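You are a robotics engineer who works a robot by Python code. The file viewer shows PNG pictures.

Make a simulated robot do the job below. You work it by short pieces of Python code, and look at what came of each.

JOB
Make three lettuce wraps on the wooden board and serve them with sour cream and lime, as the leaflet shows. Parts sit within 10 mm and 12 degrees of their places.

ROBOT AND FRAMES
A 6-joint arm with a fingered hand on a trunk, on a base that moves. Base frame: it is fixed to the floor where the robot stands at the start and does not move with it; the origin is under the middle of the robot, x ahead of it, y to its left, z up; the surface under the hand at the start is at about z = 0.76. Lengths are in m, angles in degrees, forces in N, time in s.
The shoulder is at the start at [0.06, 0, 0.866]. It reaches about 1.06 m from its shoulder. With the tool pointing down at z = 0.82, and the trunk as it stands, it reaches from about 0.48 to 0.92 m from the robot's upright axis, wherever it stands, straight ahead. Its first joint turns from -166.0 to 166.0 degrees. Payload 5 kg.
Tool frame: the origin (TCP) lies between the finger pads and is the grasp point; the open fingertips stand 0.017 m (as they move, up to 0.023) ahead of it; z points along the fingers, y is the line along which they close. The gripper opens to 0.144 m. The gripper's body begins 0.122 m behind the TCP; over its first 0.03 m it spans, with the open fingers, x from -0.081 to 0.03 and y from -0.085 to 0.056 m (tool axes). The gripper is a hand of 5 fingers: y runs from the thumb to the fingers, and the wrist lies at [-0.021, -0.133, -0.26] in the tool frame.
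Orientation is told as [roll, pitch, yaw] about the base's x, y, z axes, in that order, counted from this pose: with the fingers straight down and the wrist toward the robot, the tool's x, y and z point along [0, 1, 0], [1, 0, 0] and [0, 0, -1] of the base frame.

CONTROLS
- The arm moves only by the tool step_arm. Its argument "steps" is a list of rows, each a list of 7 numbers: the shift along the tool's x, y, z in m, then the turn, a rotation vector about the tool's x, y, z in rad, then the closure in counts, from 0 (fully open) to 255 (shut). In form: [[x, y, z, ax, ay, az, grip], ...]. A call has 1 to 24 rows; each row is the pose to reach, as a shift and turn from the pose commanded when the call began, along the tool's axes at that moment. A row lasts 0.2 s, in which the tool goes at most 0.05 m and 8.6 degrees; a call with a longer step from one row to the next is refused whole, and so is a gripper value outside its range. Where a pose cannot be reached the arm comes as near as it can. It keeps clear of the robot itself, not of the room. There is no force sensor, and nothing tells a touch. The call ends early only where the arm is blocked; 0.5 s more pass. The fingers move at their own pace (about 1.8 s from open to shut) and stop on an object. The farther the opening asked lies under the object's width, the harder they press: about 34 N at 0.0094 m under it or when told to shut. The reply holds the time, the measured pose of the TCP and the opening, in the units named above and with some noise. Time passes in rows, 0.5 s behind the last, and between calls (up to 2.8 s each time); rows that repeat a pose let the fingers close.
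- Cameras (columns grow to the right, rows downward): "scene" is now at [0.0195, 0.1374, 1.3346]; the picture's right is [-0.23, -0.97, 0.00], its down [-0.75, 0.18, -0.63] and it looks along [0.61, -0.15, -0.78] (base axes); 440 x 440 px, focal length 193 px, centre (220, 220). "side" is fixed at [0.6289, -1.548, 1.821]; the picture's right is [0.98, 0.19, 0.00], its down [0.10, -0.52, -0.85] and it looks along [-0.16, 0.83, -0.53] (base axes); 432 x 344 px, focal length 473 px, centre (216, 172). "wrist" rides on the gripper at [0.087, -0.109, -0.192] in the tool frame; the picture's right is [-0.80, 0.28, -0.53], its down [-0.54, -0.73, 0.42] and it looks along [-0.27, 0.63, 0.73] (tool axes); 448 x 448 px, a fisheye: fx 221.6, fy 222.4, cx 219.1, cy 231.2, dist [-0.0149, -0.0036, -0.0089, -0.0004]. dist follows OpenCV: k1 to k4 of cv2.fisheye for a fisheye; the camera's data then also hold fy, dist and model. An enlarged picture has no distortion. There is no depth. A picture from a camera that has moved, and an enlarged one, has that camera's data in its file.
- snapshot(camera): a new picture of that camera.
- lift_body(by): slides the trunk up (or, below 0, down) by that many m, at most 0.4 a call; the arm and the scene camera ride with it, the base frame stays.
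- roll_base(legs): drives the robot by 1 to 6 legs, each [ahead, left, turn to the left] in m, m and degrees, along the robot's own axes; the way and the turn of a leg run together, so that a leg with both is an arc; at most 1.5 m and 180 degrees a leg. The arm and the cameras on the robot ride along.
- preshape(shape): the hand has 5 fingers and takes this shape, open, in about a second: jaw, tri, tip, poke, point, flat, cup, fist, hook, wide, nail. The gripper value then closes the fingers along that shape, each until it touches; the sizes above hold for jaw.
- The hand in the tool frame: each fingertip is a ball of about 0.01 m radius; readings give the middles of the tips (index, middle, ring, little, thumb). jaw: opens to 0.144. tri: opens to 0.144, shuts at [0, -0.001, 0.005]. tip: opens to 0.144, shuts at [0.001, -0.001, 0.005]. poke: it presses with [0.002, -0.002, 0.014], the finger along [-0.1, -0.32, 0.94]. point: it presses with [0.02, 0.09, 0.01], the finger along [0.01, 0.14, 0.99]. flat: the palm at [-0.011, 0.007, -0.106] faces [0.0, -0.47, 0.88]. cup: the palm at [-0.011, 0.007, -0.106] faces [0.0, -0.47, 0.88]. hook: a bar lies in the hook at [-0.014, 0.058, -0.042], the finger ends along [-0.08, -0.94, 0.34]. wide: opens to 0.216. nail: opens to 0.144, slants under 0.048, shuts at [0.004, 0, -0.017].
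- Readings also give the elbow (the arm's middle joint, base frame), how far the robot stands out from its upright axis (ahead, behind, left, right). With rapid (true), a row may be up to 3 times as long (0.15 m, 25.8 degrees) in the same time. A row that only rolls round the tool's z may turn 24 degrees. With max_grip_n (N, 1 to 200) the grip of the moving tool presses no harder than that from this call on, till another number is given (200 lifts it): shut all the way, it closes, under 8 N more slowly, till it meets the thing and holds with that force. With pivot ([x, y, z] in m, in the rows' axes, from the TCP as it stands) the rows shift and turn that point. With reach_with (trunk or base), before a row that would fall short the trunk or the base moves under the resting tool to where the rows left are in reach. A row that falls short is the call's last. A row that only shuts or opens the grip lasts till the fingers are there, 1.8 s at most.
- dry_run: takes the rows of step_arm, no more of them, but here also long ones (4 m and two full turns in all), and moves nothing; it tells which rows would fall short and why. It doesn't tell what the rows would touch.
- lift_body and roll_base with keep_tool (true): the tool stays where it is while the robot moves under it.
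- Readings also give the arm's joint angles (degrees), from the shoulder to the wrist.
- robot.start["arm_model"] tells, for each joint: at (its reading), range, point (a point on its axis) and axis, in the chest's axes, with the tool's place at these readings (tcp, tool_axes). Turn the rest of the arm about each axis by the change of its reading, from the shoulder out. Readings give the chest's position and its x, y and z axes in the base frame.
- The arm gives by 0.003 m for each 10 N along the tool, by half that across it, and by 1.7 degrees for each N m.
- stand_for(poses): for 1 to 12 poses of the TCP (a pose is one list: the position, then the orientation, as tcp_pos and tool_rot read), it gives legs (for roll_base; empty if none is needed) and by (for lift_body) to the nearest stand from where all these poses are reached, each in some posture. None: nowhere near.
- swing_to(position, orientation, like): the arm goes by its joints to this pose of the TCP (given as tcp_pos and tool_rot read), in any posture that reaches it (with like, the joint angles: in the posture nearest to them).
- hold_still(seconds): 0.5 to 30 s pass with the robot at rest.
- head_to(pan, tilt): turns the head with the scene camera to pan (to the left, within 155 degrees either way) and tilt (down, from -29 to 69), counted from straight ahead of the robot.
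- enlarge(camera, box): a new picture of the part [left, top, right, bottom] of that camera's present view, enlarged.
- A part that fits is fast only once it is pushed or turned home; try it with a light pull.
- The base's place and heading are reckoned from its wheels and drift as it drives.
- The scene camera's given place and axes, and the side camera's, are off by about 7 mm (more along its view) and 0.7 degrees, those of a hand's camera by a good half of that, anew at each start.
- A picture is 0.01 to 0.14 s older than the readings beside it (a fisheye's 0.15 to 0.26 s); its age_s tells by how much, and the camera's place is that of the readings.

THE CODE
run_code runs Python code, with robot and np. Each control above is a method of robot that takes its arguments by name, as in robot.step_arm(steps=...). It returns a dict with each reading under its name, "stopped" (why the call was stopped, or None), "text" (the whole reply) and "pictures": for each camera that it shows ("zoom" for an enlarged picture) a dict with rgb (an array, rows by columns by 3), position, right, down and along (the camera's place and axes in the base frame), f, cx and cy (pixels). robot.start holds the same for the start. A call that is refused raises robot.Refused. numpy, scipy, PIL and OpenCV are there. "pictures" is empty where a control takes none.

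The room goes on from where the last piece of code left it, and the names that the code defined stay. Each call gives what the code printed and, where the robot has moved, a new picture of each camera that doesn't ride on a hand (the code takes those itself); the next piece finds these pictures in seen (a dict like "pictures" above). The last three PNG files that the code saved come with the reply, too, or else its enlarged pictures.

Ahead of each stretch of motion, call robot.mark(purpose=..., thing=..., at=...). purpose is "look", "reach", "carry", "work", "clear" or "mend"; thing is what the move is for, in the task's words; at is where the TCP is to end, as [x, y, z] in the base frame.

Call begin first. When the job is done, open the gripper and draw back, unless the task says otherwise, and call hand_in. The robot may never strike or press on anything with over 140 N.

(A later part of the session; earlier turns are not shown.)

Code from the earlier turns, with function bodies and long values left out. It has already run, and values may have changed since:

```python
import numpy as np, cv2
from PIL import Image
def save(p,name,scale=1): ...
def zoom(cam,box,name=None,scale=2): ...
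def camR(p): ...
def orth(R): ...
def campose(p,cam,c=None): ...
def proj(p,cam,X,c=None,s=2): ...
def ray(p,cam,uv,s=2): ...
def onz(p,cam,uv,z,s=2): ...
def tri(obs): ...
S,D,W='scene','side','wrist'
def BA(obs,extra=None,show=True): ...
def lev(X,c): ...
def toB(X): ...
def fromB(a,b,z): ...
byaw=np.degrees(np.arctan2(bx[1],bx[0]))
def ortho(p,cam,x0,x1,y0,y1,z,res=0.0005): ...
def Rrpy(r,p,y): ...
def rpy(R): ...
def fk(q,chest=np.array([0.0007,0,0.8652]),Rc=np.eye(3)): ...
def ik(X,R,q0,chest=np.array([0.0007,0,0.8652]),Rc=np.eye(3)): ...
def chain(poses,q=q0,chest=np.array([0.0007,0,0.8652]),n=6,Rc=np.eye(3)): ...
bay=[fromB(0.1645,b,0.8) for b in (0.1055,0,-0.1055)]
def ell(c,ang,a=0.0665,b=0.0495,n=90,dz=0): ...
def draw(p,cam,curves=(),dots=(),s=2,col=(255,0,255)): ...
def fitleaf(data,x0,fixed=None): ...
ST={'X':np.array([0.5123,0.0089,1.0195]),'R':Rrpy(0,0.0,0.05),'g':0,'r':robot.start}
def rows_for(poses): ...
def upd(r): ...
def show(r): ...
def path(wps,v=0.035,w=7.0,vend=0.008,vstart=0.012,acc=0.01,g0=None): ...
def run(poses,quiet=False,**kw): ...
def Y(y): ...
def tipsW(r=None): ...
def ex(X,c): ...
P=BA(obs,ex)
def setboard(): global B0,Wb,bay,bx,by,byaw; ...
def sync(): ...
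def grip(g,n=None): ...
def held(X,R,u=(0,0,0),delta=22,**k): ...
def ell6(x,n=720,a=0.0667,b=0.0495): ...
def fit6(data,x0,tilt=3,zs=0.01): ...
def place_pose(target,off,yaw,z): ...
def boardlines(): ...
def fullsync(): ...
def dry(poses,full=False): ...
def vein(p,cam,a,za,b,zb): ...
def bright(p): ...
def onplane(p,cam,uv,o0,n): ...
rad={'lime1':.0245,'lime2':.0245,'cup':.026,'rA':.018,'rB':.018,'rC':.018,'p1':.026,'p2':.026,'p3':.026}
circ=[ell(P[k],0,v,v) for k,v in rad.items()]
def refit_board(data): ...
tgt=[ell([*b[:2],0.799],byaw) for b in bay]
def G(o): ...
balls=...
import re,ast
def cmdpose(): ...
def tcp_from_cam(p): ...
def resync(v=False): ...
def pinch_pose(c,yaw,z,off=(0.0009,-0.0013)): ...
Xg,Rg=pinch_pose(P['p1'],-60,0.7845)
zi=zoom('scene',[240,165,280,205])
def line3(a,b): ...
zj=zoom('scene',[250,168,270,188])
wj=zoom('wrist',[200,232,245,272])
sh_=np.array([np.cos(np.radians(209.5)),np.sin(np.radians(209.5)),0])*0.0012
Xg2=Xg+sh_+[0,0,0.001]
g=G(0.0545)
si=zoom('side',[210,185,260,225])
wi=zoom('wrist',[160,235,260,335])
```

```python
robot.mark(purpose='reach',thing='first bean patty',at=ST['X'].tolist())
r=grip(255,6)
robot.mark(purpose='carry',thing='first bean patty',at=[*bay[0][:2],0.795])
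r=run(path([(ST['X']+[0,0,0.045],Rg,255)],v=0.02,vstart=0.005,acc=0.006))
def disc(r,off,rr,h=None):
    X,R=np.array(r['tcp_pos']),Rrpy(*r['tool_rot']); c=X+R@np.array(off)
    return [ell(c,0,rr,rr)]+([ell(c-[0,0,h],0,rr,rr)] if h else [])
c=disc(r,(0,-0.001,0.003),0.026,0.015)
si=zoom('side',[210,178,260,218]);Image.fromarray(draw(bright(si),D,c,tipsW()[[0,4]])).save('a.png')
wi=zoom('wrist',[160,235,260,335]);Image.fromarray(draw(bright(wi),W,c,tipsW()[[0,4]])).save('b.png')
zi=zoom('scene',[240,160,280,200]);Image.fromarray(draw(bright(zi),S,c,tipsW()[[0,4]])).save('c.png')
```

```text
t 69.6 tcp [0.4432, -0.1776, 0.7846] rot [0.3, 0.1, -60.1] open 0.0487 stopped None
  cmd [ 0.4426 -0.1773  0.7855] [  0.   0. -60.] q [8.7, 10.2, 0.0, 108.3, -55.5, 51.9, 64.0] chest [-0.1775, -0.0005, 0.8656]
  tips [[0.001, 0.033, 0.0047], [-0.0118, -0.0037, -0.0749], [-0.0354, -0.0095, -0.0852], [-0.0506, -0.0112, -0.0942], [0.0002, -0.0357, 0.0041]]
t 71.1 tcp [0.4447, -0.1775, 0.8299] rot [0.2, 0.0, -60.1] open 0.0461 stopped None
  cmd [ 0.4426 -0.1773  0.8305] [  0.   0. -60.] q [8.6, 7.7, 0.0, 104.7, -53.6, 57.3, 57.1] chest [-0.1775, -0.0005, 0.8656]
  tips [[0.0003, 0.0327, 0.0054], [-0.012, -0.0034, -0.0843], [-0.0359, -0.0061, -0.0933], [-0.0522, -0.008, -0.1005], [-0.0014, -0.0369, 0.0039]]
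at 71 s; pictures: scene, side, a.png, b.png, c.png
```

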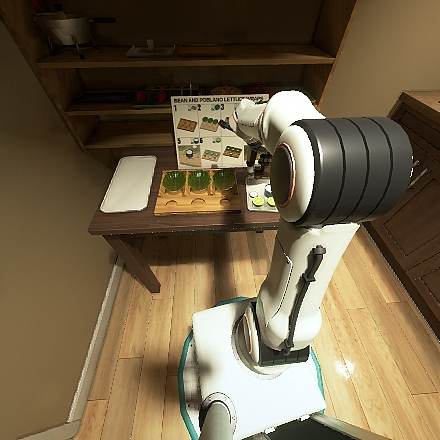

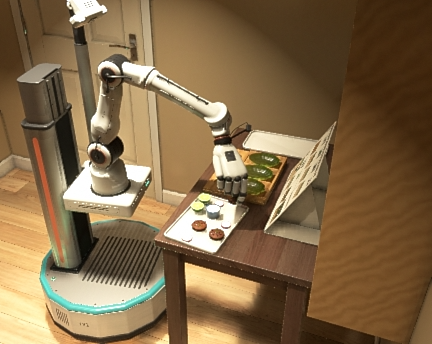

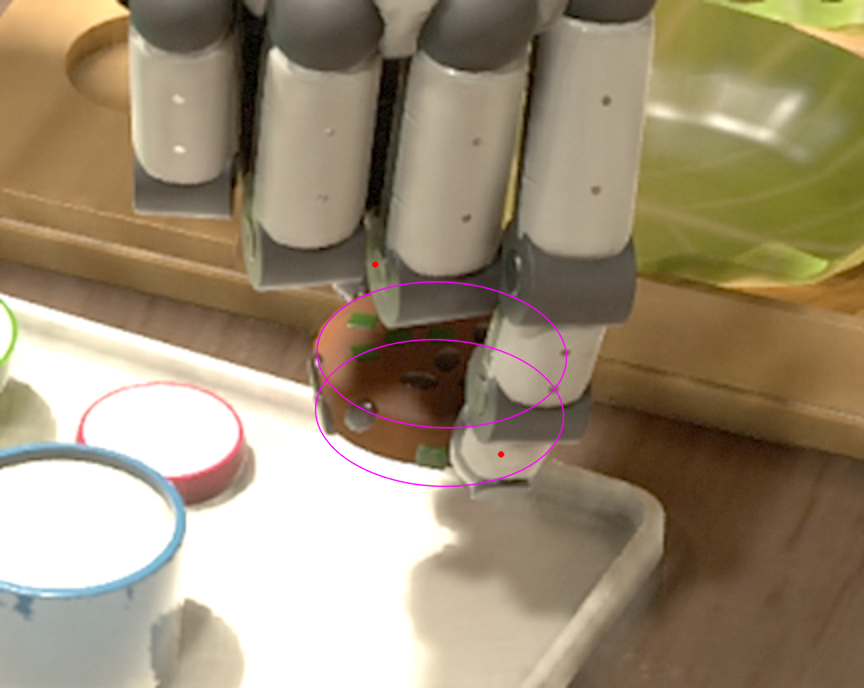

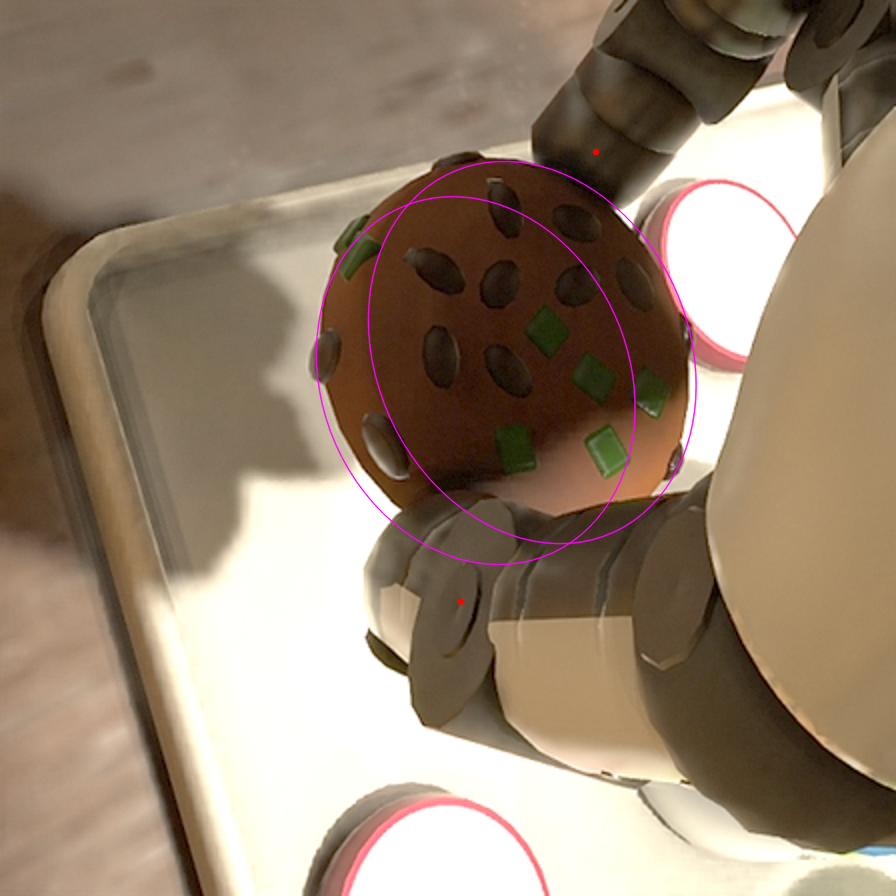

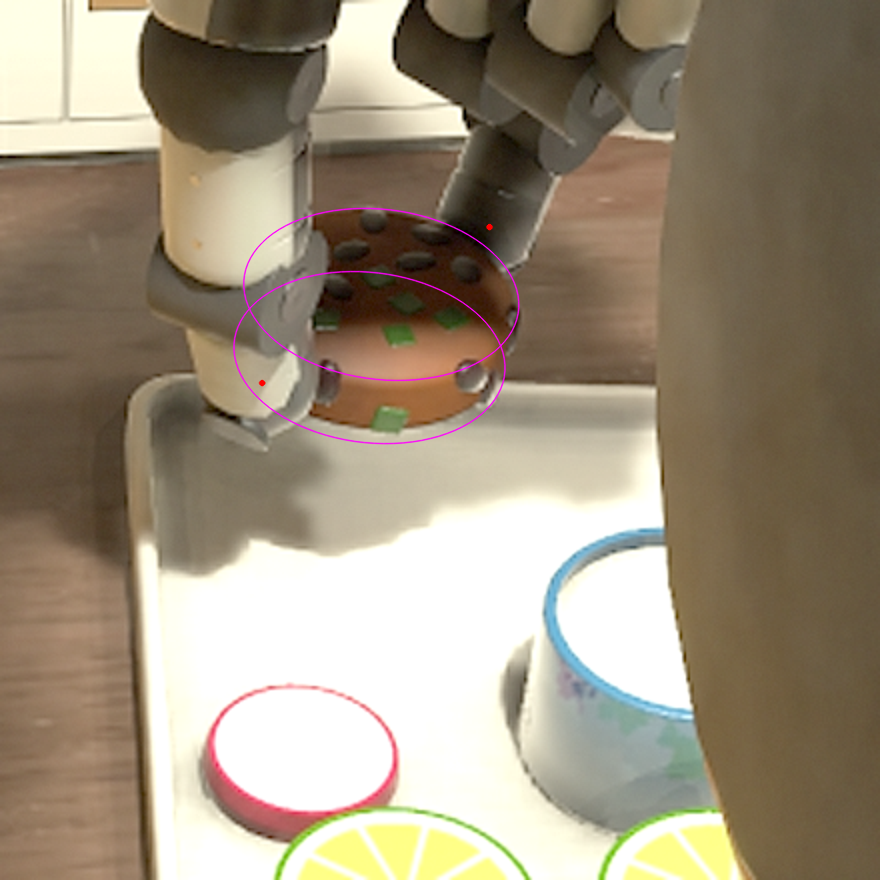

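```python
LC=[fromB(0.1645,0.1042,0.78),fromB(0.1635,-0.002,0.78),fromB(0.1635,-0.1075,0.78)]
Xp,Rp=place_pose(LC[0],(0,-0.001),byaw,0.7980)
ps=path([([0.475,-0.01,0.853],Y(-35),255),(Xp+[-0.002,-0.008,0.034],Y(byaw-2),255),(Xp+[0,0,0.012],Rp,255),(Xp,Rp,255)],v=0.038,w=7,vend=0.004); print(len(ps))
def ptarget(i,z=0.792,rr=0.026): return ell([*LC[i][:2],z],0,rr,rr)
if dry(ps):
    robot.mark(purpose='carry',thing='first bean patty',at=Xp.tolist())
    r=run(ps)
    wi=zoom('wrist',[135,200,285,360]);Image.fromarray(draw(bright(wi),W,tgt+[ptarget(0)],tipsW()[[0,4]])).save('a.png')
    si=zoom('side',[240,138,290,178]);Image.fromarray(draw(bright(si),D,tgt+[ptarget(0)],tipsW()[[0,4]])).save('b.png')
    zi=zoom('scene',[152,158,197,203]);Image.fromarray(draw(bright(zi),S,tgt+[ptarget(0)],tipsW()[[0,4]])).save('c.png')
```

```text
14
dry: every row is in reach
t 75.0 tcp [0.516, 0.1681, 0.798] rot [0.0, 0.0, -10.7] open 0.0461 stopped None
  cmd [0.515 0.168 0.798] [  0.    0.  -10.6] q [-19.1, 16.4, 0.0, 98.2, -41.4, 42.0, 39.2] chest [-0.1771, -0.0007, 0.8657]
  tips [[0.0003, 0.0327, 0.0054], [-0.012, -0.0034, -0.0843], [-0.0359, -0.0061, -0.0933], [-0.0522, -0.008, -0.1005], [-0.0014, -0.0369, 0.0039]]
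at 75 s; pictures: scene, side, a.png, b.png, c.png
```

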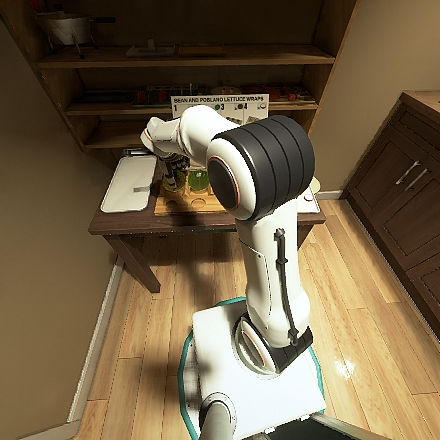

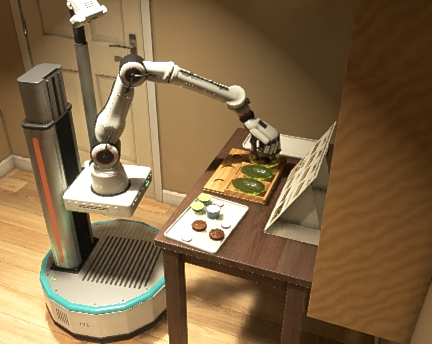

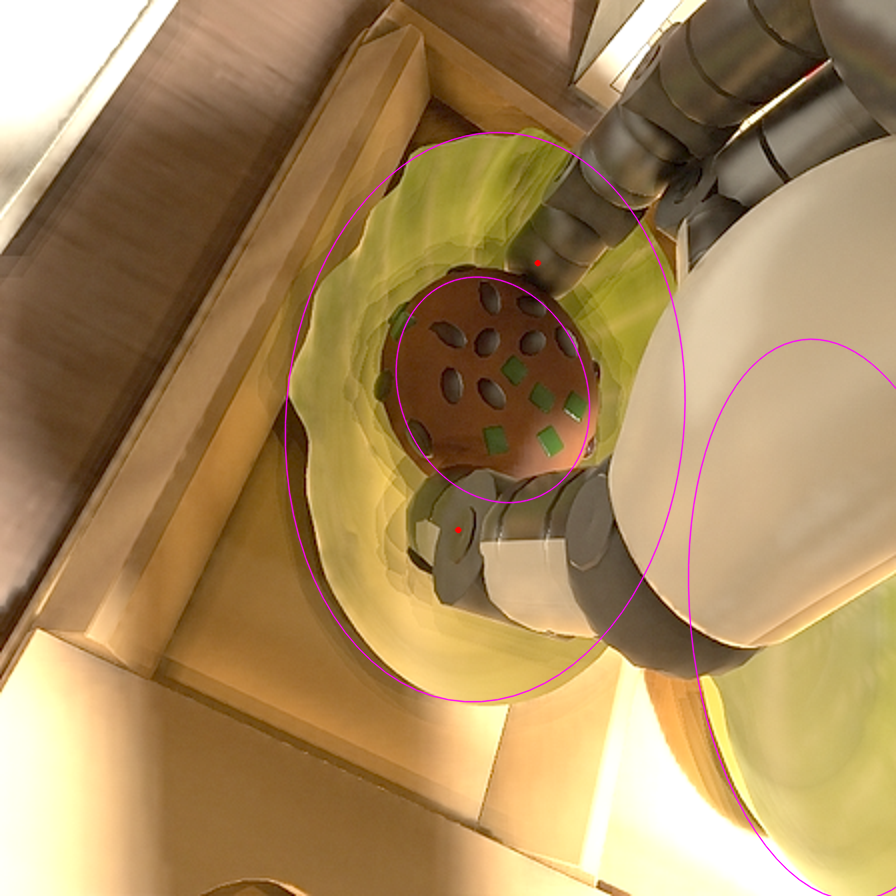

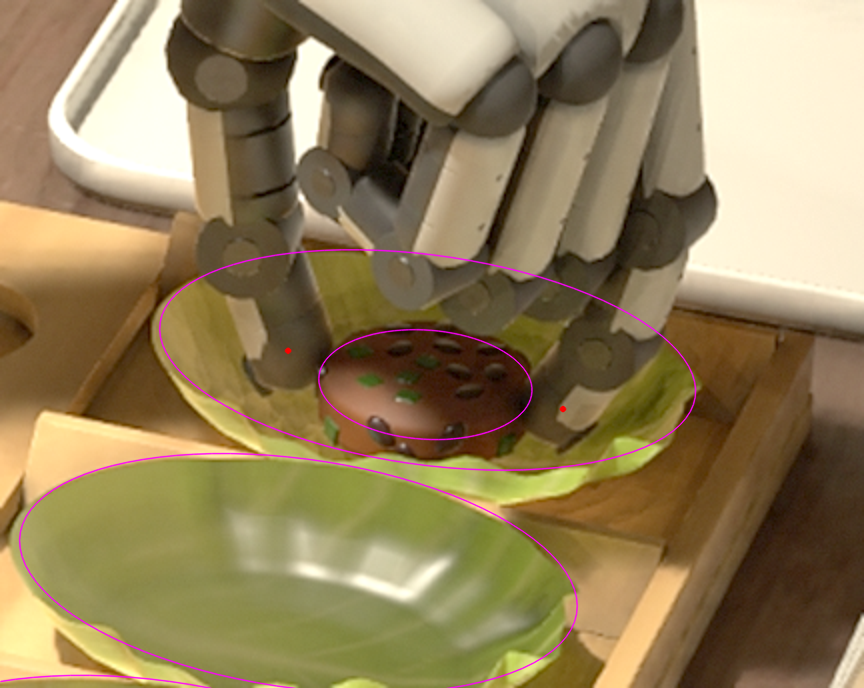

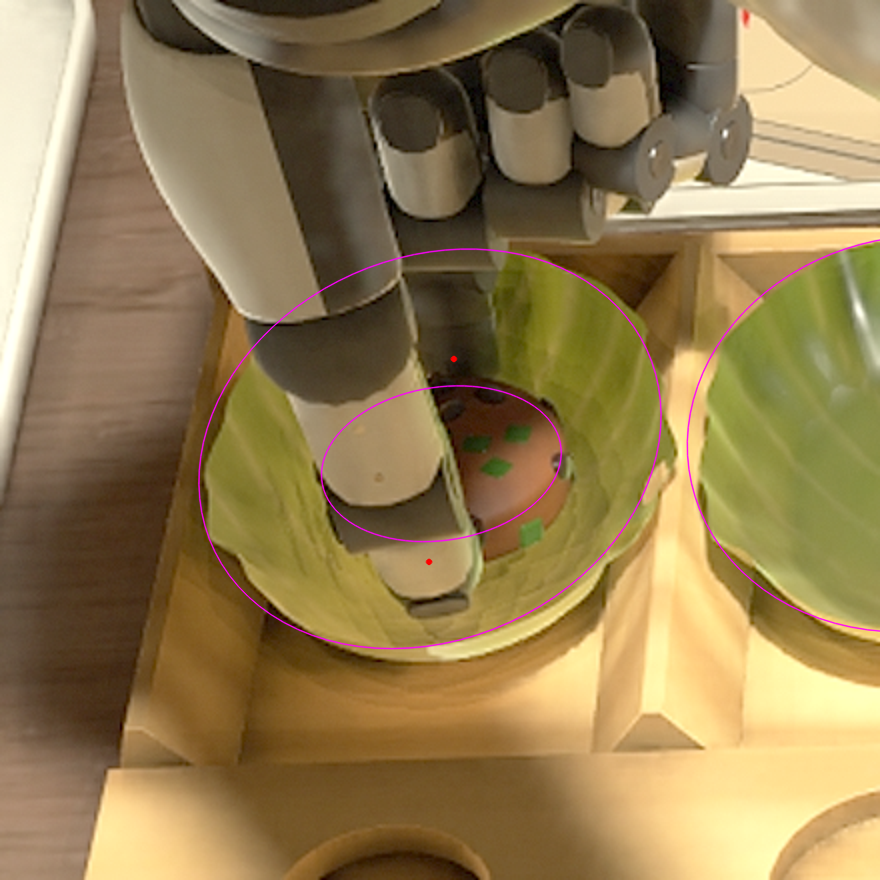

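```python
robot.mark(purpose='clear',thing='first bean patty',at=(ST['X']+[0,0,0.04]).tolist())
r=grip(G(0.056))
X=ST['X']; Xg,Rg=pinch_pose(P['p2'],49,0.785)
ps=path([(X+[0,0,0.03],ST['R'],G(0.057)),([0.465,-0.05,0.86],Y(15),G(0.06)),(Xg+[0.002,0.008,0.052],Y(47),G(0.06)),(Xg+[0,0,0.03],Rg,G(0.06))],v=0.045,w=7.5,vstart=0.008); print(len(ps))
if dry(ps+[(Xg,Rg,G(0.06))]):
    robot.mark(purpose='reach',thing='second bean patty',at=Xg.tolist())
    r=run(ps); resync(True)
    circ=[ell(P[k],0,v,v) for k,v in rad.items()]
    wi=zoom('wrist',[135,215,295,385]);Image.fromarray(draw(bright(wi),W,circ+balls(),tipsW()[[0,4]])).save('a.png')
    si=zoom('side',[185,200,245,248]);Image.fromarray(draw(si,D,circ,tipsW()[[0,4]])).save('b.png')
    zi=zoom('scene',[152,150,242,220]);Image.fromarray(draw(bright(zi),S,tgt+[ptarget(0)]+boardlines())).save('c.png')
```

```text
t 76.5 tcp [0.516, 0.168, 0.7982] rot [0.0, 0.0, -10.7] open 0.0549 stopped None
  cmd [0.515 0.168 0.798] [  0.    0.  -10.6] q [-19.1, 16.4, 0.0, 98.2, -41.4, 42.1, 39.2] chest [-0.1771, -0.0007, 0.8657]
  tips [[-0.0005, 0.0379, 0.0054], [-0.0117, -0.0047, -0.0755], [-0.0358, -0.0083, -0.0874], [-0.0515, -0.0087, -0.0969], [-0.0015, -0.0396, 0.0038]]
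17
dry: every row is in reach
t 80.9 tcp [0.4085, -0.3276, 0.8148] rot [0.0, -0.2, 48.7] open 0.0579 stopped None
  cmd [ 0.4072 -0.3264  0.815 ] [ 0.  0. 49.] q [44.1, 32.8, 0.0, 71.8, 8.7, 96.0, -130.3] chest [-0.1767, -0.0017, 0.8661]
  tips [[-0.0004, 0.0397, 0.0065], [-0.0117, -0.0068, -0.067], [-0.0352, -0.0102, -0.0779], [-0.0513, -0.0127, -0.0885], [-0.0014, -0.041, 0.0041]]
resync [0.0004 0.0002 0.    ] [-4.000e-02  0.000e+00  4.899e+01]
at 81 s; pictures: scene, side, a.png, b.png, c.png
```

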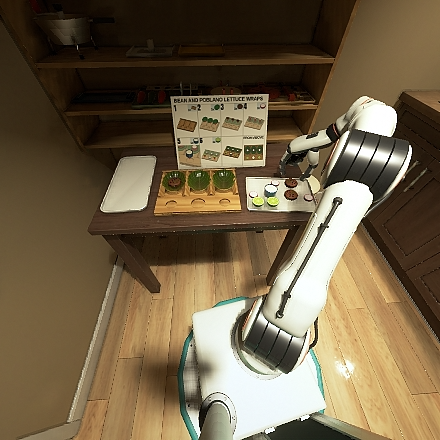

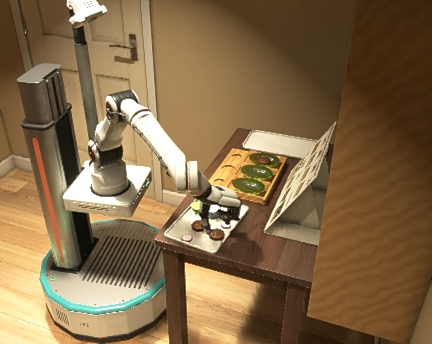

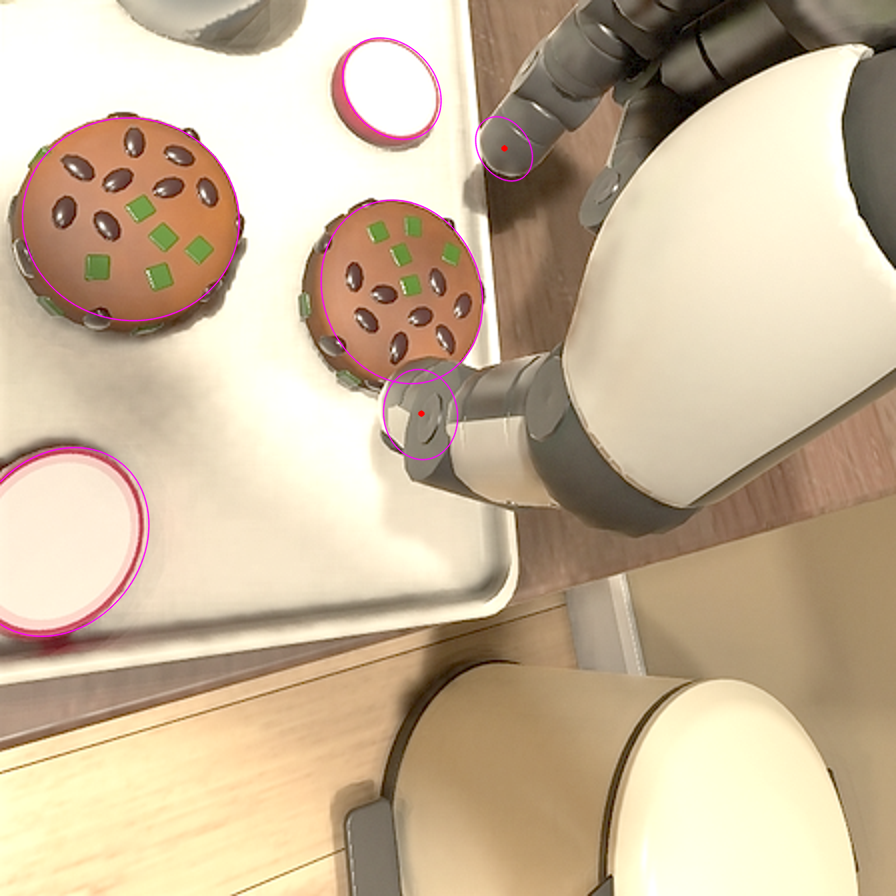

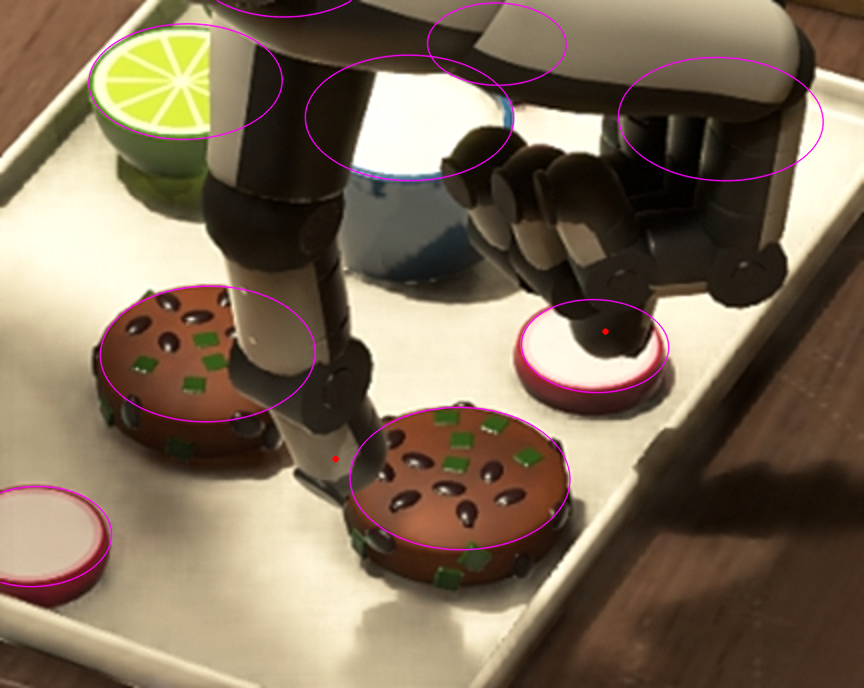

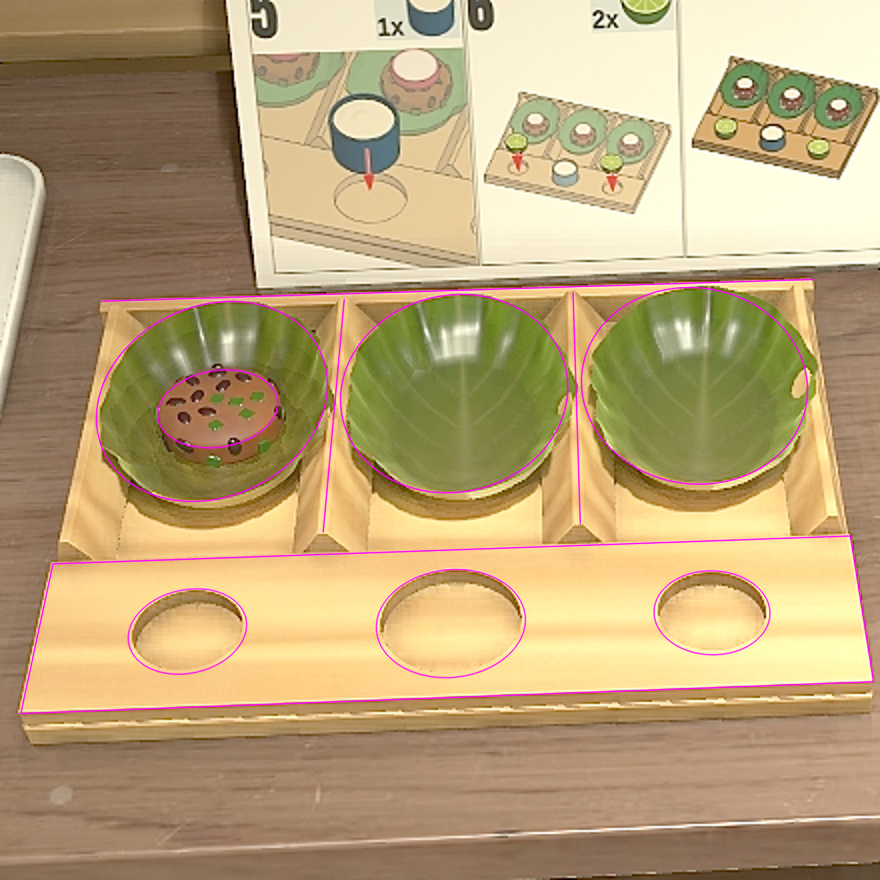

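```python
def aim(c,z):
    """commanded position that brings the measured pinch centre over c, TCP at height z"""
    T=tipsW()[[0,4]].mean(0); X=ST['X']+(np.array(c)-T)*[1,1,0]; X[2]=z; return X
def descend(Xg,**k):
    X=ST['X']; return run(path([([Xg[0],Xg[1],(X[2]*0.55+Xg[2]*0.45)],ST['R'],ST['g']),(Xg,ST['R'],ST['g'])],v=0.018,vend=0.004,acc=0.007),**k)
Xg=aim(P['p2'],0.785); print(Xg)
robot.mark(purpose='reach',thing='second bean patty',at=Xg.tolist())
r=descend(Xg)
if abs(r['tcp_pos'][2]-Xg[2])<0.0025:
    r=grip(255,6)
    robot.mark(purpose='carry',thing='second bean patty',at=[*LC[1][:2],0.798])
    r=run(path([(ST['X']+[0,0,0.04],ST['R'],255)],v=0.02,vstart=0.005,acc=0.006))
c=disc(r,(0,-0.001,0.003),0.026,0.015)
si=zoom('side',[190,200,245,245]);Image.fromarray(draw(bright(si),D,c,tipsW()[[0,4]])).save('a.png')
wi=zoom('wrist',[160,235,260,335]);Image.fromarray(draw(bright(wi),W,c,tipsW()[[0,4]])).save('b.png')
```

```text
[ 0.40453674 -0.32438658  0.785     ]
t 82.0 tcp [0.4049, -0.3242, 0.7847] rot [0.0, -0.2, 48.7] open 0.0581 stopped None
  cmd [ 0.4045 -0.3244  0.785 ] [-0.  0. 49.] q [44.2, 33.2, 0.0, 75.5, 11.0, 91.8, -131.1] chest [-0.1767, -0.0017, 0.8661]
  tips [[-0.0004, 0.0397, 0.0065], [-0.0117, -0.0068, -0.067], [-0.0352, -0.0102, -0.0779], [-0.0513, -0.0127, -0.0885], [-0.0014, -0.041, 0.0041]]
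t 83.1 tcp [0.4049, -0.324, 0.7847] rot [0.0, -0.3, 48.7] open 0.0507 stopped None
  cmd [ 0.4045 -0.3244  0.785 ] [-0.  0. 49.] q [44.2, 33.2, 0.0, 75.6, 11.0, 91.7, -131.2] chest [-0.1767, -0.0017, 0.866]
  tips [[0.0003, 0.033, 0.0049], [-0.0123, -0.0046, -0.0732], [-0.0348, -0.0108, -0.0839], [-0.0505, -0.0117, -0.0936], [-0.0005, -0.0354, 0.0034]]
t 84.5 tcp [0.4041, -0.325, 0.8254] rot [-0.1, -0.2, 48.7] open 0.0503 stopped None
  cmd [ 0.4045 -0.3244  0.825 ] [-0.  0. 49.] q [44.2, 31.7, 0.0, 72.1, 8.3, 96.8, -130.2] chest [-0.1768, -0.0017, 0.8661]
  tips [[0.0003, 0.033, 0.0049], [-0.0112, -0.0033, -0.0827], [-0.0364, -0.0074, -0.092], [-0.0519, -0.0078, -0.0996], [-0.0005, -0.0354, 0.0034]]
at 85 s; pictures: scene, side, a.png, b.png
```

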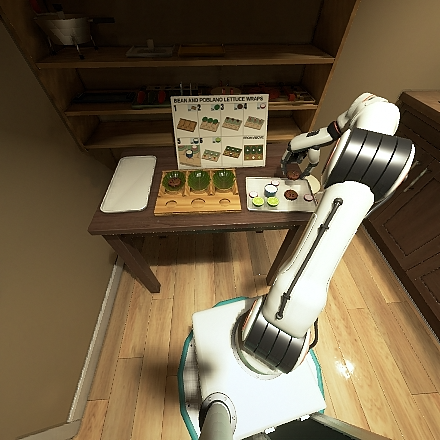

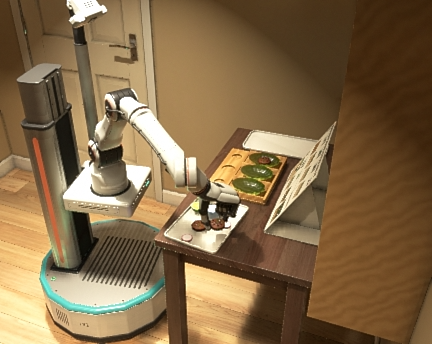

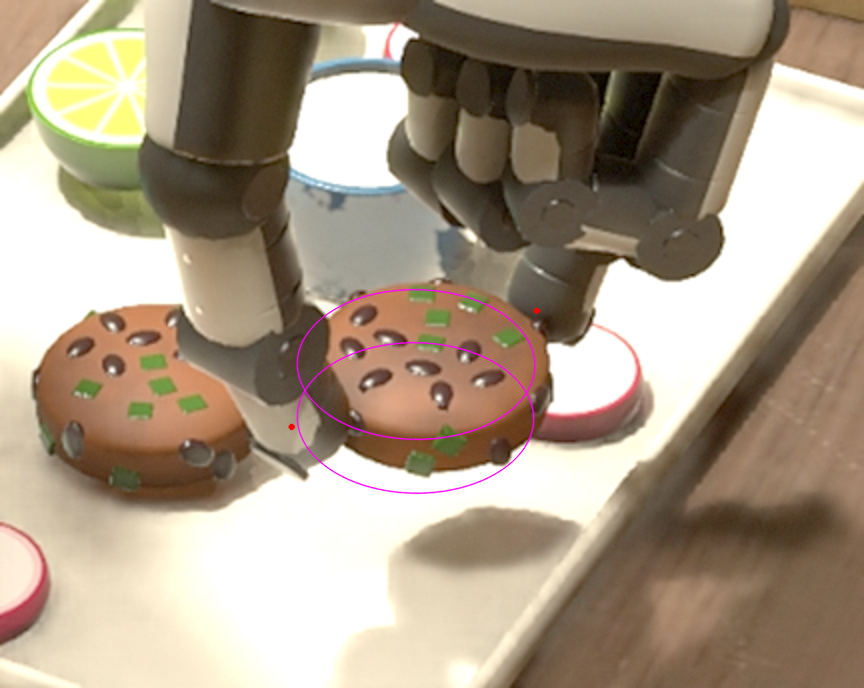

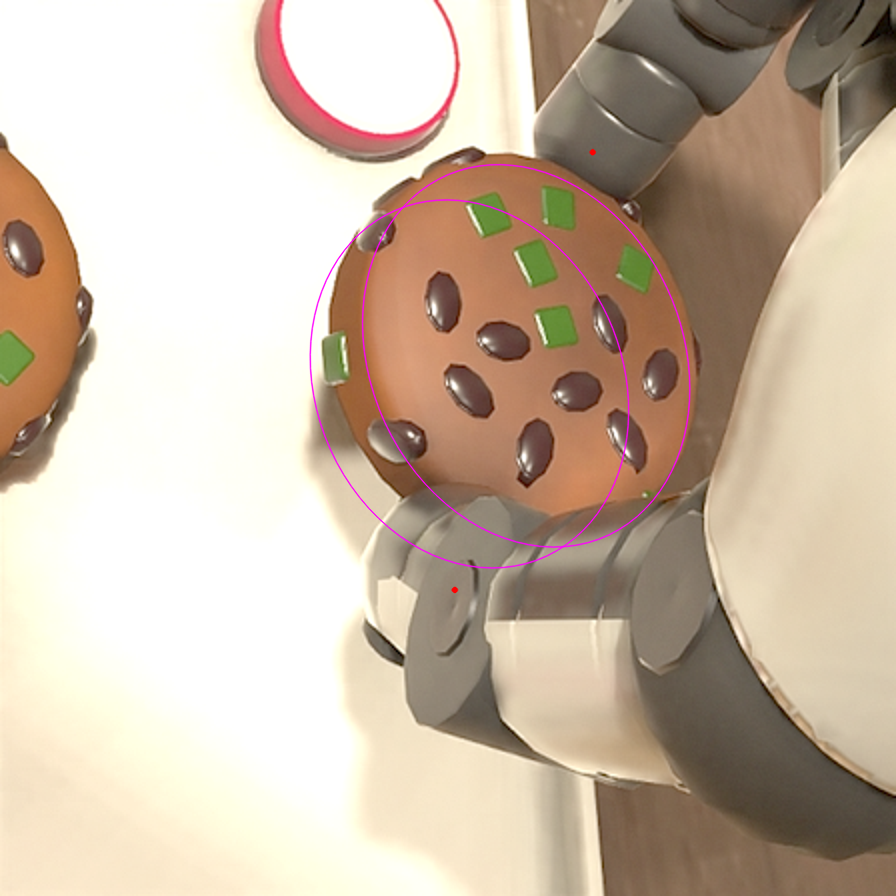

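```python
def carry_to(Xp,Rp,via,v=0.04,pre=0.034,vend=0.004):
    d=np.array(via[-1][0])-Xp; d[2]=0; d=d/np.linalg.norm(d)*0.008
    ps=path(list(via)+[(Xp+d+[0,0,pre],Rp,255),(Xp+[0,0,0.012],Rp,255),(Xp,Rp,255)],v=v,w=7,vend=vend); print(len(ps))
    if not dry(ps): raise RuntimeError('no')
    return run(ps)
Xp,Rp=place_pose(LC[1],(-0.0015,0.001),byaw,0.7975)
robot.mark(purpose='carry',thing='second bean patty',at=Xp.tolist())
r=carry_to(Xp,Rp,[([0.455,-0.14,0.853],Y(18),255)])
si=zoom('side',[232,150,282,190]);Image.fromarray(draw(bright(si),D,tgt+[ptarget(1)],tipsW()[[0,4]])).save('a.png')
if np.linalg.norm(np.array(r['tcp_pos'])-Xp)<0.003 and r['opening']>0.04:
    robot.mark(purpose='clear',thing='second bean patty',at=(ST['X']+[0,0,0.04]).tolist())
    r=grip(G(0.056))
    X=ST['X']; Xg,Rg=pinch_pose(P['p3'],-5,0.785,off=(-0.0005,-0.001))
    ps=path([(X+[0,0,0.03],ST['R'],G(0.058)),([0.42,-0.11,0.858],Y(-8),G(0.062)),(Xg+[0.003,0.008,0.052],Rg,G(0.062)),(Xg+[0,0,0.03],Rg,G(0.062))],v=0.045,w=7.5,vstart=0.008); print(len(ps))
    if dry(ps+[(Xg,Rg,G(0.06))]):
        robot.mark(purpose='reach',thing='third bean patty',at=Xg.tolist())
        r=run(ps); resync(True)
        wi=zoom('wrist',[135,215,295,385]);Image.fromarray(draw(bright(wi),W,circ+balls(),tipsW()[[0,4]])).save('b.png')
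        zi=zoom('scene',[152,150,242,220]);Image.fromarray(draw(bright(zi),S,tgt+[ptarget(0),ptarget(1)]+boardlines())).save('c.png')
```

```text
15
dry: every row is in reach
t 88.7 tcp [0.4934, 0.0653, 0.7963] rot [0.1, -0.1, -10.5] open 0.0499 stopped None
  cmd [0.4928 0.0657 0.7975] [  0.    0.  -10.6] q [-8.2, 9.2, 0.0, 107.8, -31.7, 33.9, 26.8] chest [-0.1765, 0.0, 0.8659]
  tips [[0.0003, 0.033, 0.0049], [-0.0112, -0.0033, -0.0827], [-0.0366, -0.0055, -0.0931], [-0.0519, -0.0078, -0.0996], [-0.0005, -0.0354, 0.0034]]
t 89.6 tcp [0.4934, 0.0653, 0.7966] rot [0.1, -0.2, -10.5] open 0.0537 stopped None
  cmd [0.4928 0.0657 0.7975] [  0.    0.  -10.6] q [-8.2, 9.2, 0.0, 107.7, -31.7, 34.0, 26.8] chest [-0.1766, 0.0, 0.8659]
  tips [[0.0002, 0.0363, 0.0052], [-0.0112, -0.0033, -0.0827], [-0.0366, -0.0055, -0.0931], [-0.0519, -0.0078, -0.0996], [0.0004, -0.0381, 0.0037]]
15
dry: every row is in reach
t 93.2 tcp [0.3377, -0.2949, 0.8148] rot [0.0, -0.1, -5.1] open 0.061 stopped None
  cmd [ 0.338  -0.2929  0.815 ] [ 0.  0. -5.] q [43.4, 2.3, 0.0, 113.3, 24.2, 46.0, -73.9] chest [-0.177, -0.0008, 0.8663]
  tips [[-0.0003, 0.0398, 0.0045], [-0.0126, -0.0057, -0.0682], [-0.0345, -0.0102, -0.0792], [-0.0526, -0.0102, -0.0881], [0.0002, -0.0408, 0.0046]]
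resync [-0.0001 -0.0003 -0.0001] [ 0.    0.   -4.99]
at 93 s; pictures: scene, side, a.png, b.png, c.png
```

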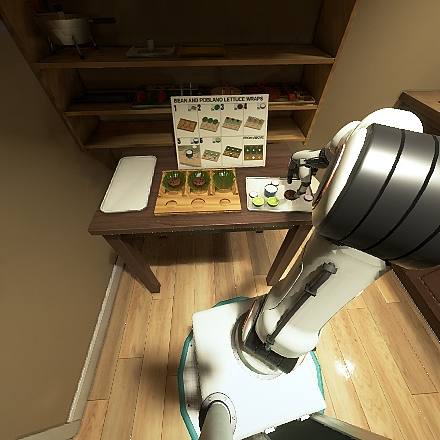

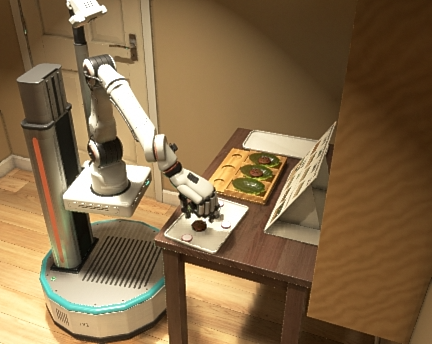

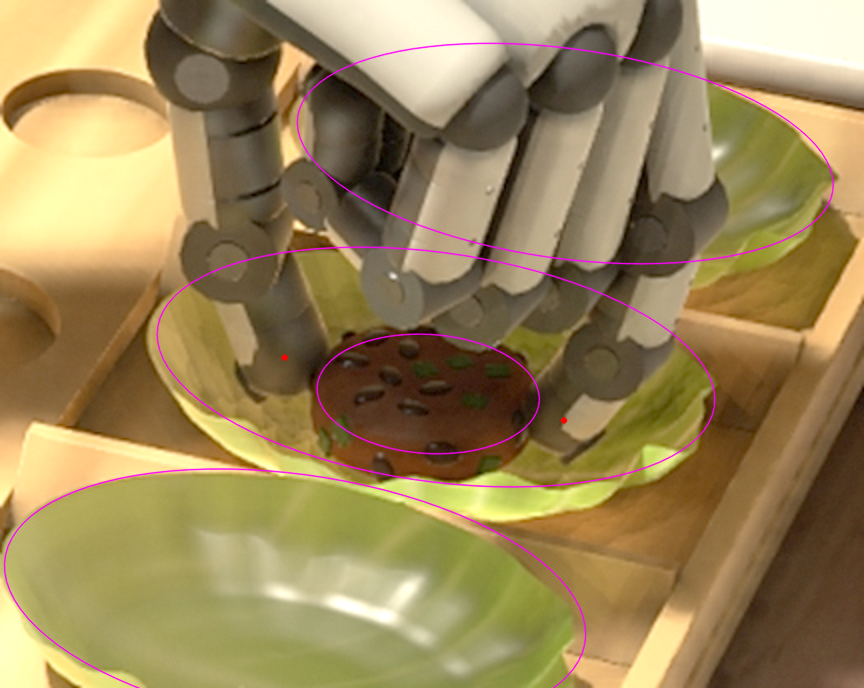

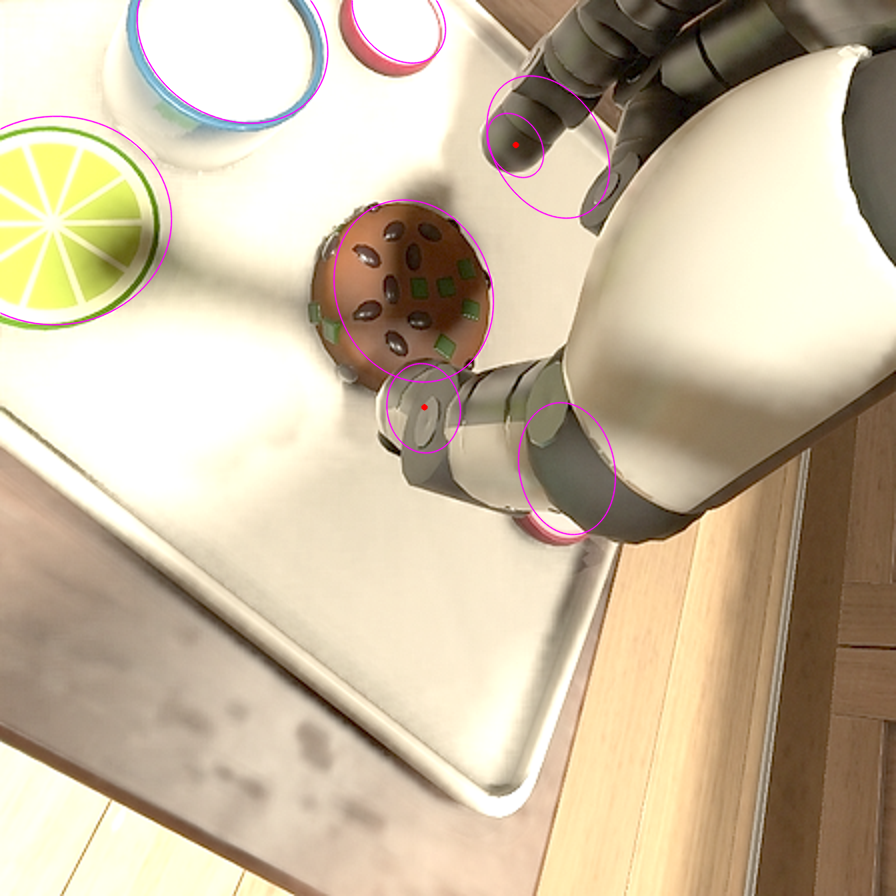

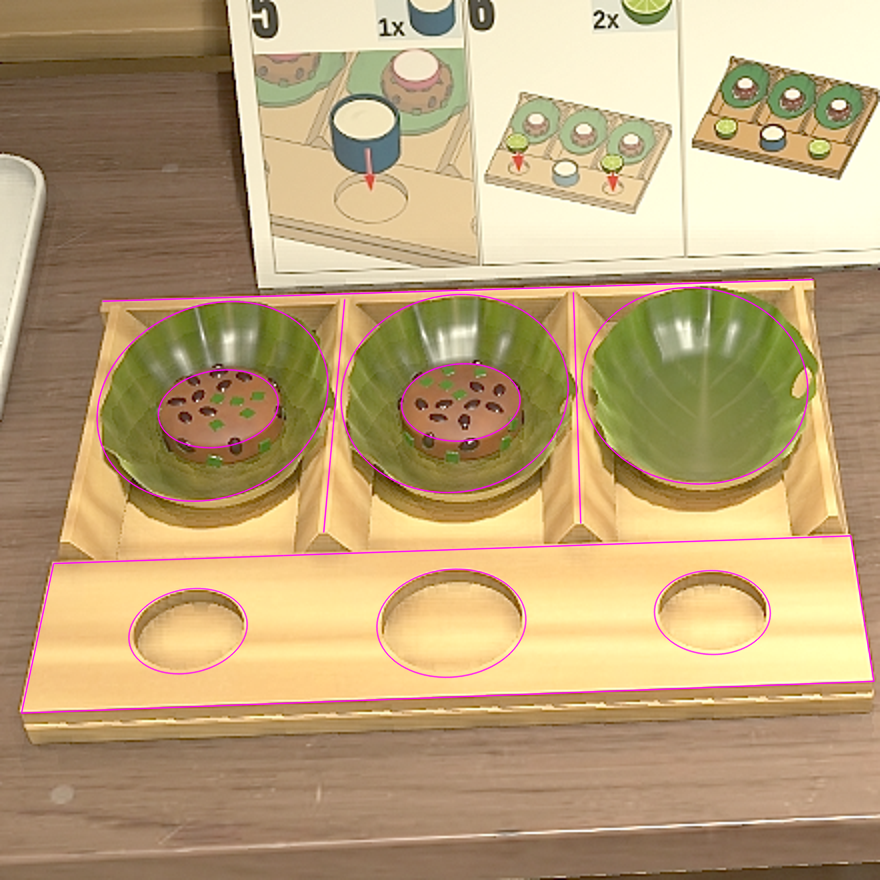

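```python
Xg=aim(P['p3'],0.785); print(Xg)
robot.mark(purpose='reach',thing='third bean patty',at=Xg.tolist())
r=descend(Xg)
if abs(r['tcp_pos'][2]-Xg[2])<0.0025:
    r=grip(255,6)
    if 0.043<r['opening']<0.056:
        Xp,Rp=place_pose(LC[2],(0,0),byaw,0.7975)
        robot.mark(purpose='carry',thing='third bean patty',at=Xp.tolist())
        X=ST['X']
        ps=path([(X+[0,0,0.04],ST['R'],255),([0.41,-0.17,0.856],Y(-8),255),(Xp+[-0.004,-0.007,0.034],Rp,255),(Xp+[0,0,0.012],Rp,255),(Xp,Rp,255)],v=0.036,vstart=0.005,acc=0.008,vend=0.004); print(len(ps))
        if dry(ps): r=run(ps)
si=zoom('side',[226,160,276,200]);Image.fromarray(draw(bright(si),D,tgt+[ptarget(2)],tipsW()[[0,4]])).save('a.png')
wi=zoom('wrist',[135,200,285,360]);Image.fromarray(draw(bright(wi),W,tgt+[ptarget(2)],tipsW()[[0,4]])).save('b.png')
```

```text
[ 0.33771807 -0.29162544  0.785     ]
t 95.1 tcp [0.3381, -0.2921, 0.784] rot [-0.1, -0.1, -5.1] open 0.061 stopped None
  cmd [ 0.3377 -0.2916  0.785 ] [ 0.  0. -5.] q [43.1, 4.0, 0.0, 116.0, 28.6, 41.7, -76.7] chest [-0.1769, -0.0008, 0.8663]
  tips [[-0.0003, 0.0398, 0.0045], [-0.0126, -0.0057, -0.0682], [-0.0345, -0.0102, -0.0792], [-0.0526, -0.0102, -0.0881], [0.0002, -0.0408, 0.0046]]
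t 96.4 tcp [0.338, -0.2922, 0.784] rot [-0.1, -0.1, -5.1] open 0.0485 stopped None
  cmd [ 0.3377 -0.2916  0.785 ] [ 0.  0. -5.] q [43.1, 4.0, 0.0, 116.0, 28.7, 41.7, -76.7] chest [-0.177, -0.0008, 0.8663]
  tips [[0.0001, 0.0334, 0.0061], [-0.0121, -0.0061, -0.0725], [-0.0347, -0.0097, -0.0841], [-0.051, -0.0104, -0.0937], [0.0003, -0.0354, 0.0037]]
15
dry: every row is in reach
t 99.9 tcp [0.4734, -0.0397, 0.7985] rot [0.0, 0.1, -10.5] open 0.0477 stopped None
  cmd [ 0.4741 -0.0397  0.7975] [  0.    0.  -10.6] q [4.5, 6.1, 0.0, 111.5, -15.6, 30.0, 4.3] chest [-0.1779, -0.0008, 0.866]
  tips [[0.0001, 0.0334, 0.0061], [-0.0116, -0.0028, -0.0839], [-0.0349, -0.0063, -0.0933], [-0.0518, -0.008, -0.0997], [0.0007, -0.0354, 0.0037]]
at 100 s; pictures: scene, side, a.png, b.png
```

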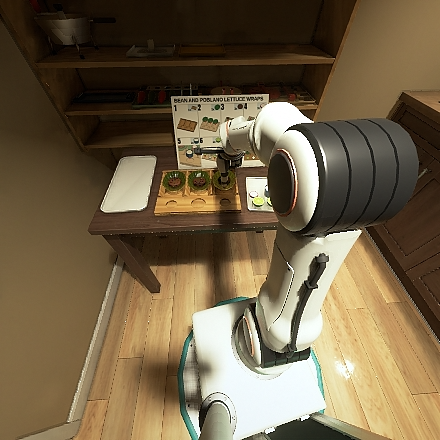

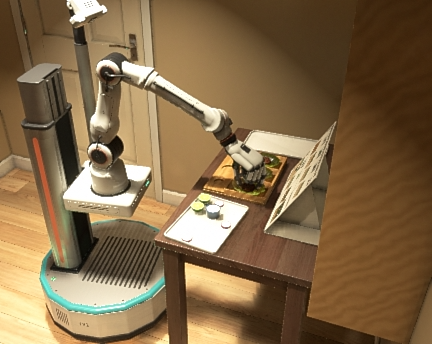

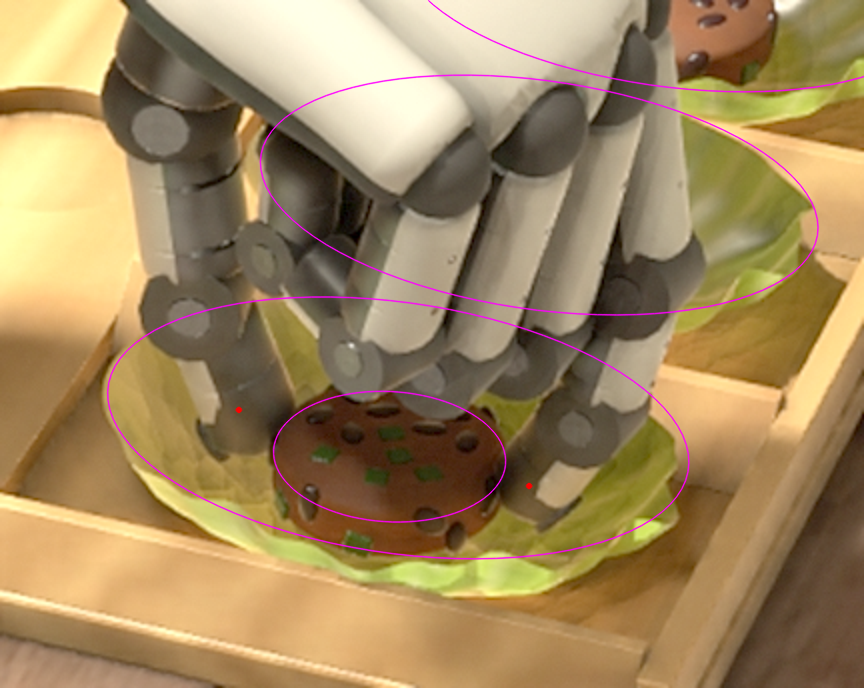

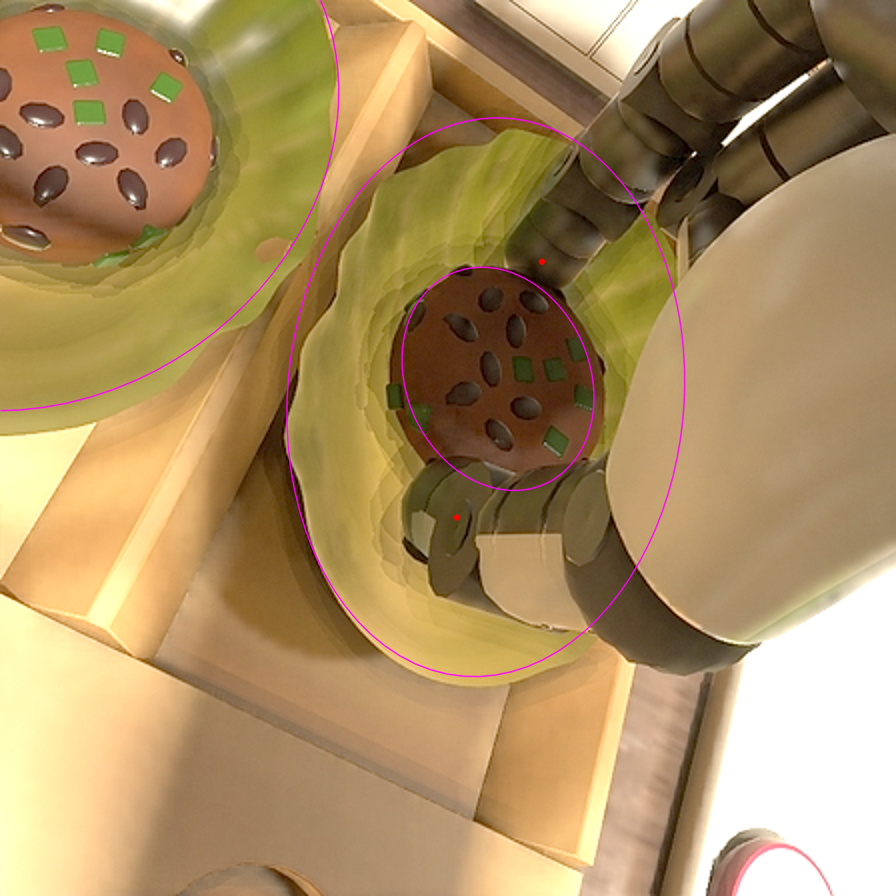

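```python
robot.mark(purpose='clear',thing='third bean patty',at=[0.465,-0.08,0.86])
r=grip(G(0.056))
X=ST['X']
r=run(path([(X+[0,0,0.03],ST['R'],G(0.057)),([0.462,-0.09,0.862],Y(3),G(0.07))],v=0.035,vstart=0.008,vend=0.015))
Xg,Rg=pinch_pose(P['rB'],50,0.81,off=(0.002,-0.001))
robot.mark(purpose='reach',thing='first radish slice',at=[*P['rB'][:2],0.77])
r=upd(robot.preshape(shape='nail')); show(r); ST['g']=0
ps=path([([0.44,-0.21,0.855],Y(40),G(0.06)),(Xg+[0,0,0.012],Rg,G(0.046)),(Xg,Rg,G(0.046))],v=0.03,w=6.5); print(len(ps))
if dry(ps):
    r=run(ps); resync(True)
    wi=zoom('wrist',[135,215,295,385]);Image.fromarray(draw(bright(wi),W,circ+balls(),tipsW()[[0,4]])).save('a.png')
    si=zoom('side',[195,190,250,234]);Image.fromarray(draw(bright(si),D,circ,tipsW()[[0,4]])).save('b.png')
    zi=zoom('scene',[190,145,300,225]);Image.fromarray(draw(bright(zi),S,tgt+[ptarget(2),ptarget(1)],tipsW()[[0,4]])).save('c.png')
```

```text
t 101.2 tcp [0.4732, -0.0396, 0.7986] rot [0.0, 0.1, -10.5] open 0.0544 stopped None
  cmd [ 0.4741 -0.0397  0.7975] [  0.    0.  -10.6] q [4.5, 6.0, 0.0, 111.5, -15.7, 29.9, 4.4] chest [-0.1779, -0.0008, 0.866]
  tips [[0.0, 0.0368, 0.0058], [-0.013, -0.0052, -0.0752], [-0.0356, -0.0101, -0.0878], [-0.0523, -0.0101, -0.0941], [0.0014, -0.0383, 0.0042]]
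t 103.5 tcp [0.4619, -0.0888, 0.8603] rot [0.1, -0.3, 3.2] open 0.0674 stopped None
  cmd [ 0.462 -0.09   0.862] [0. 0. 3.] q [14.9, 3.4, 0.0, 105.5, 7.5, 42.5, -40.6] chest [-0.178, -0.0009, 0.866]
  tips [[-0.0005, 0.0442, 0.0059], [-0.0139, -0.0042, -0.0668], [-0.0355, -0.01, -0.0787], [-0.0509, -0.0123, -0.0878], [0.0012, -0.0457, 0.004]]
t 104.4 tcp [0.4621, -0.0888, 0.8604] rot [0.1, -0.3, 3.2] open 0.1436 stopped None
  cmd [ 0.462 -0.09   0.862] [0. 0. 3.] q [14.9, 3.4, 0.0, 105.4, 7.5, 42.5, -40.6] chest [-0.178, -0.0009, 0.866]
  tips [[0.0004, 0.0799, 0.0043], [-0.0139, -0.0042, -0.0668], [-0.0355, -0.01, -0.0787], [-0.0509, -0.0123, -0.0878], [-0.0002, -0.0819, 0.0027]]
11
dry: every row is in reach
t 107.8 tcp [0.4303, -0.2635, 0.8083] rot [0.2, -0.2, 50.0] open 0.0443 stopped None
  cmd [ 0.4292 -0.2634  0.81  ] [ 0.  0. 50.] q [38.5, 29.1, 0.0, 78.3, 12.1, 89.9, -126.0] chest [-0.1773, -0.0006, 0.8656]
  tips [[0.0022, 0.0334, -0.0157], [-0.0115, -0.0054, -0.0667], [-0.0359, -0.0093, -0.0787], [-0.052, -0.012, -0.087], [0.0017, -0.0334, -0.018]]
resync [-0.0002 -0.0005  0.0002] [ 0.    0.   49.99]
at 108 s; pictures: scene, side, a.png, b.png, c.png
```

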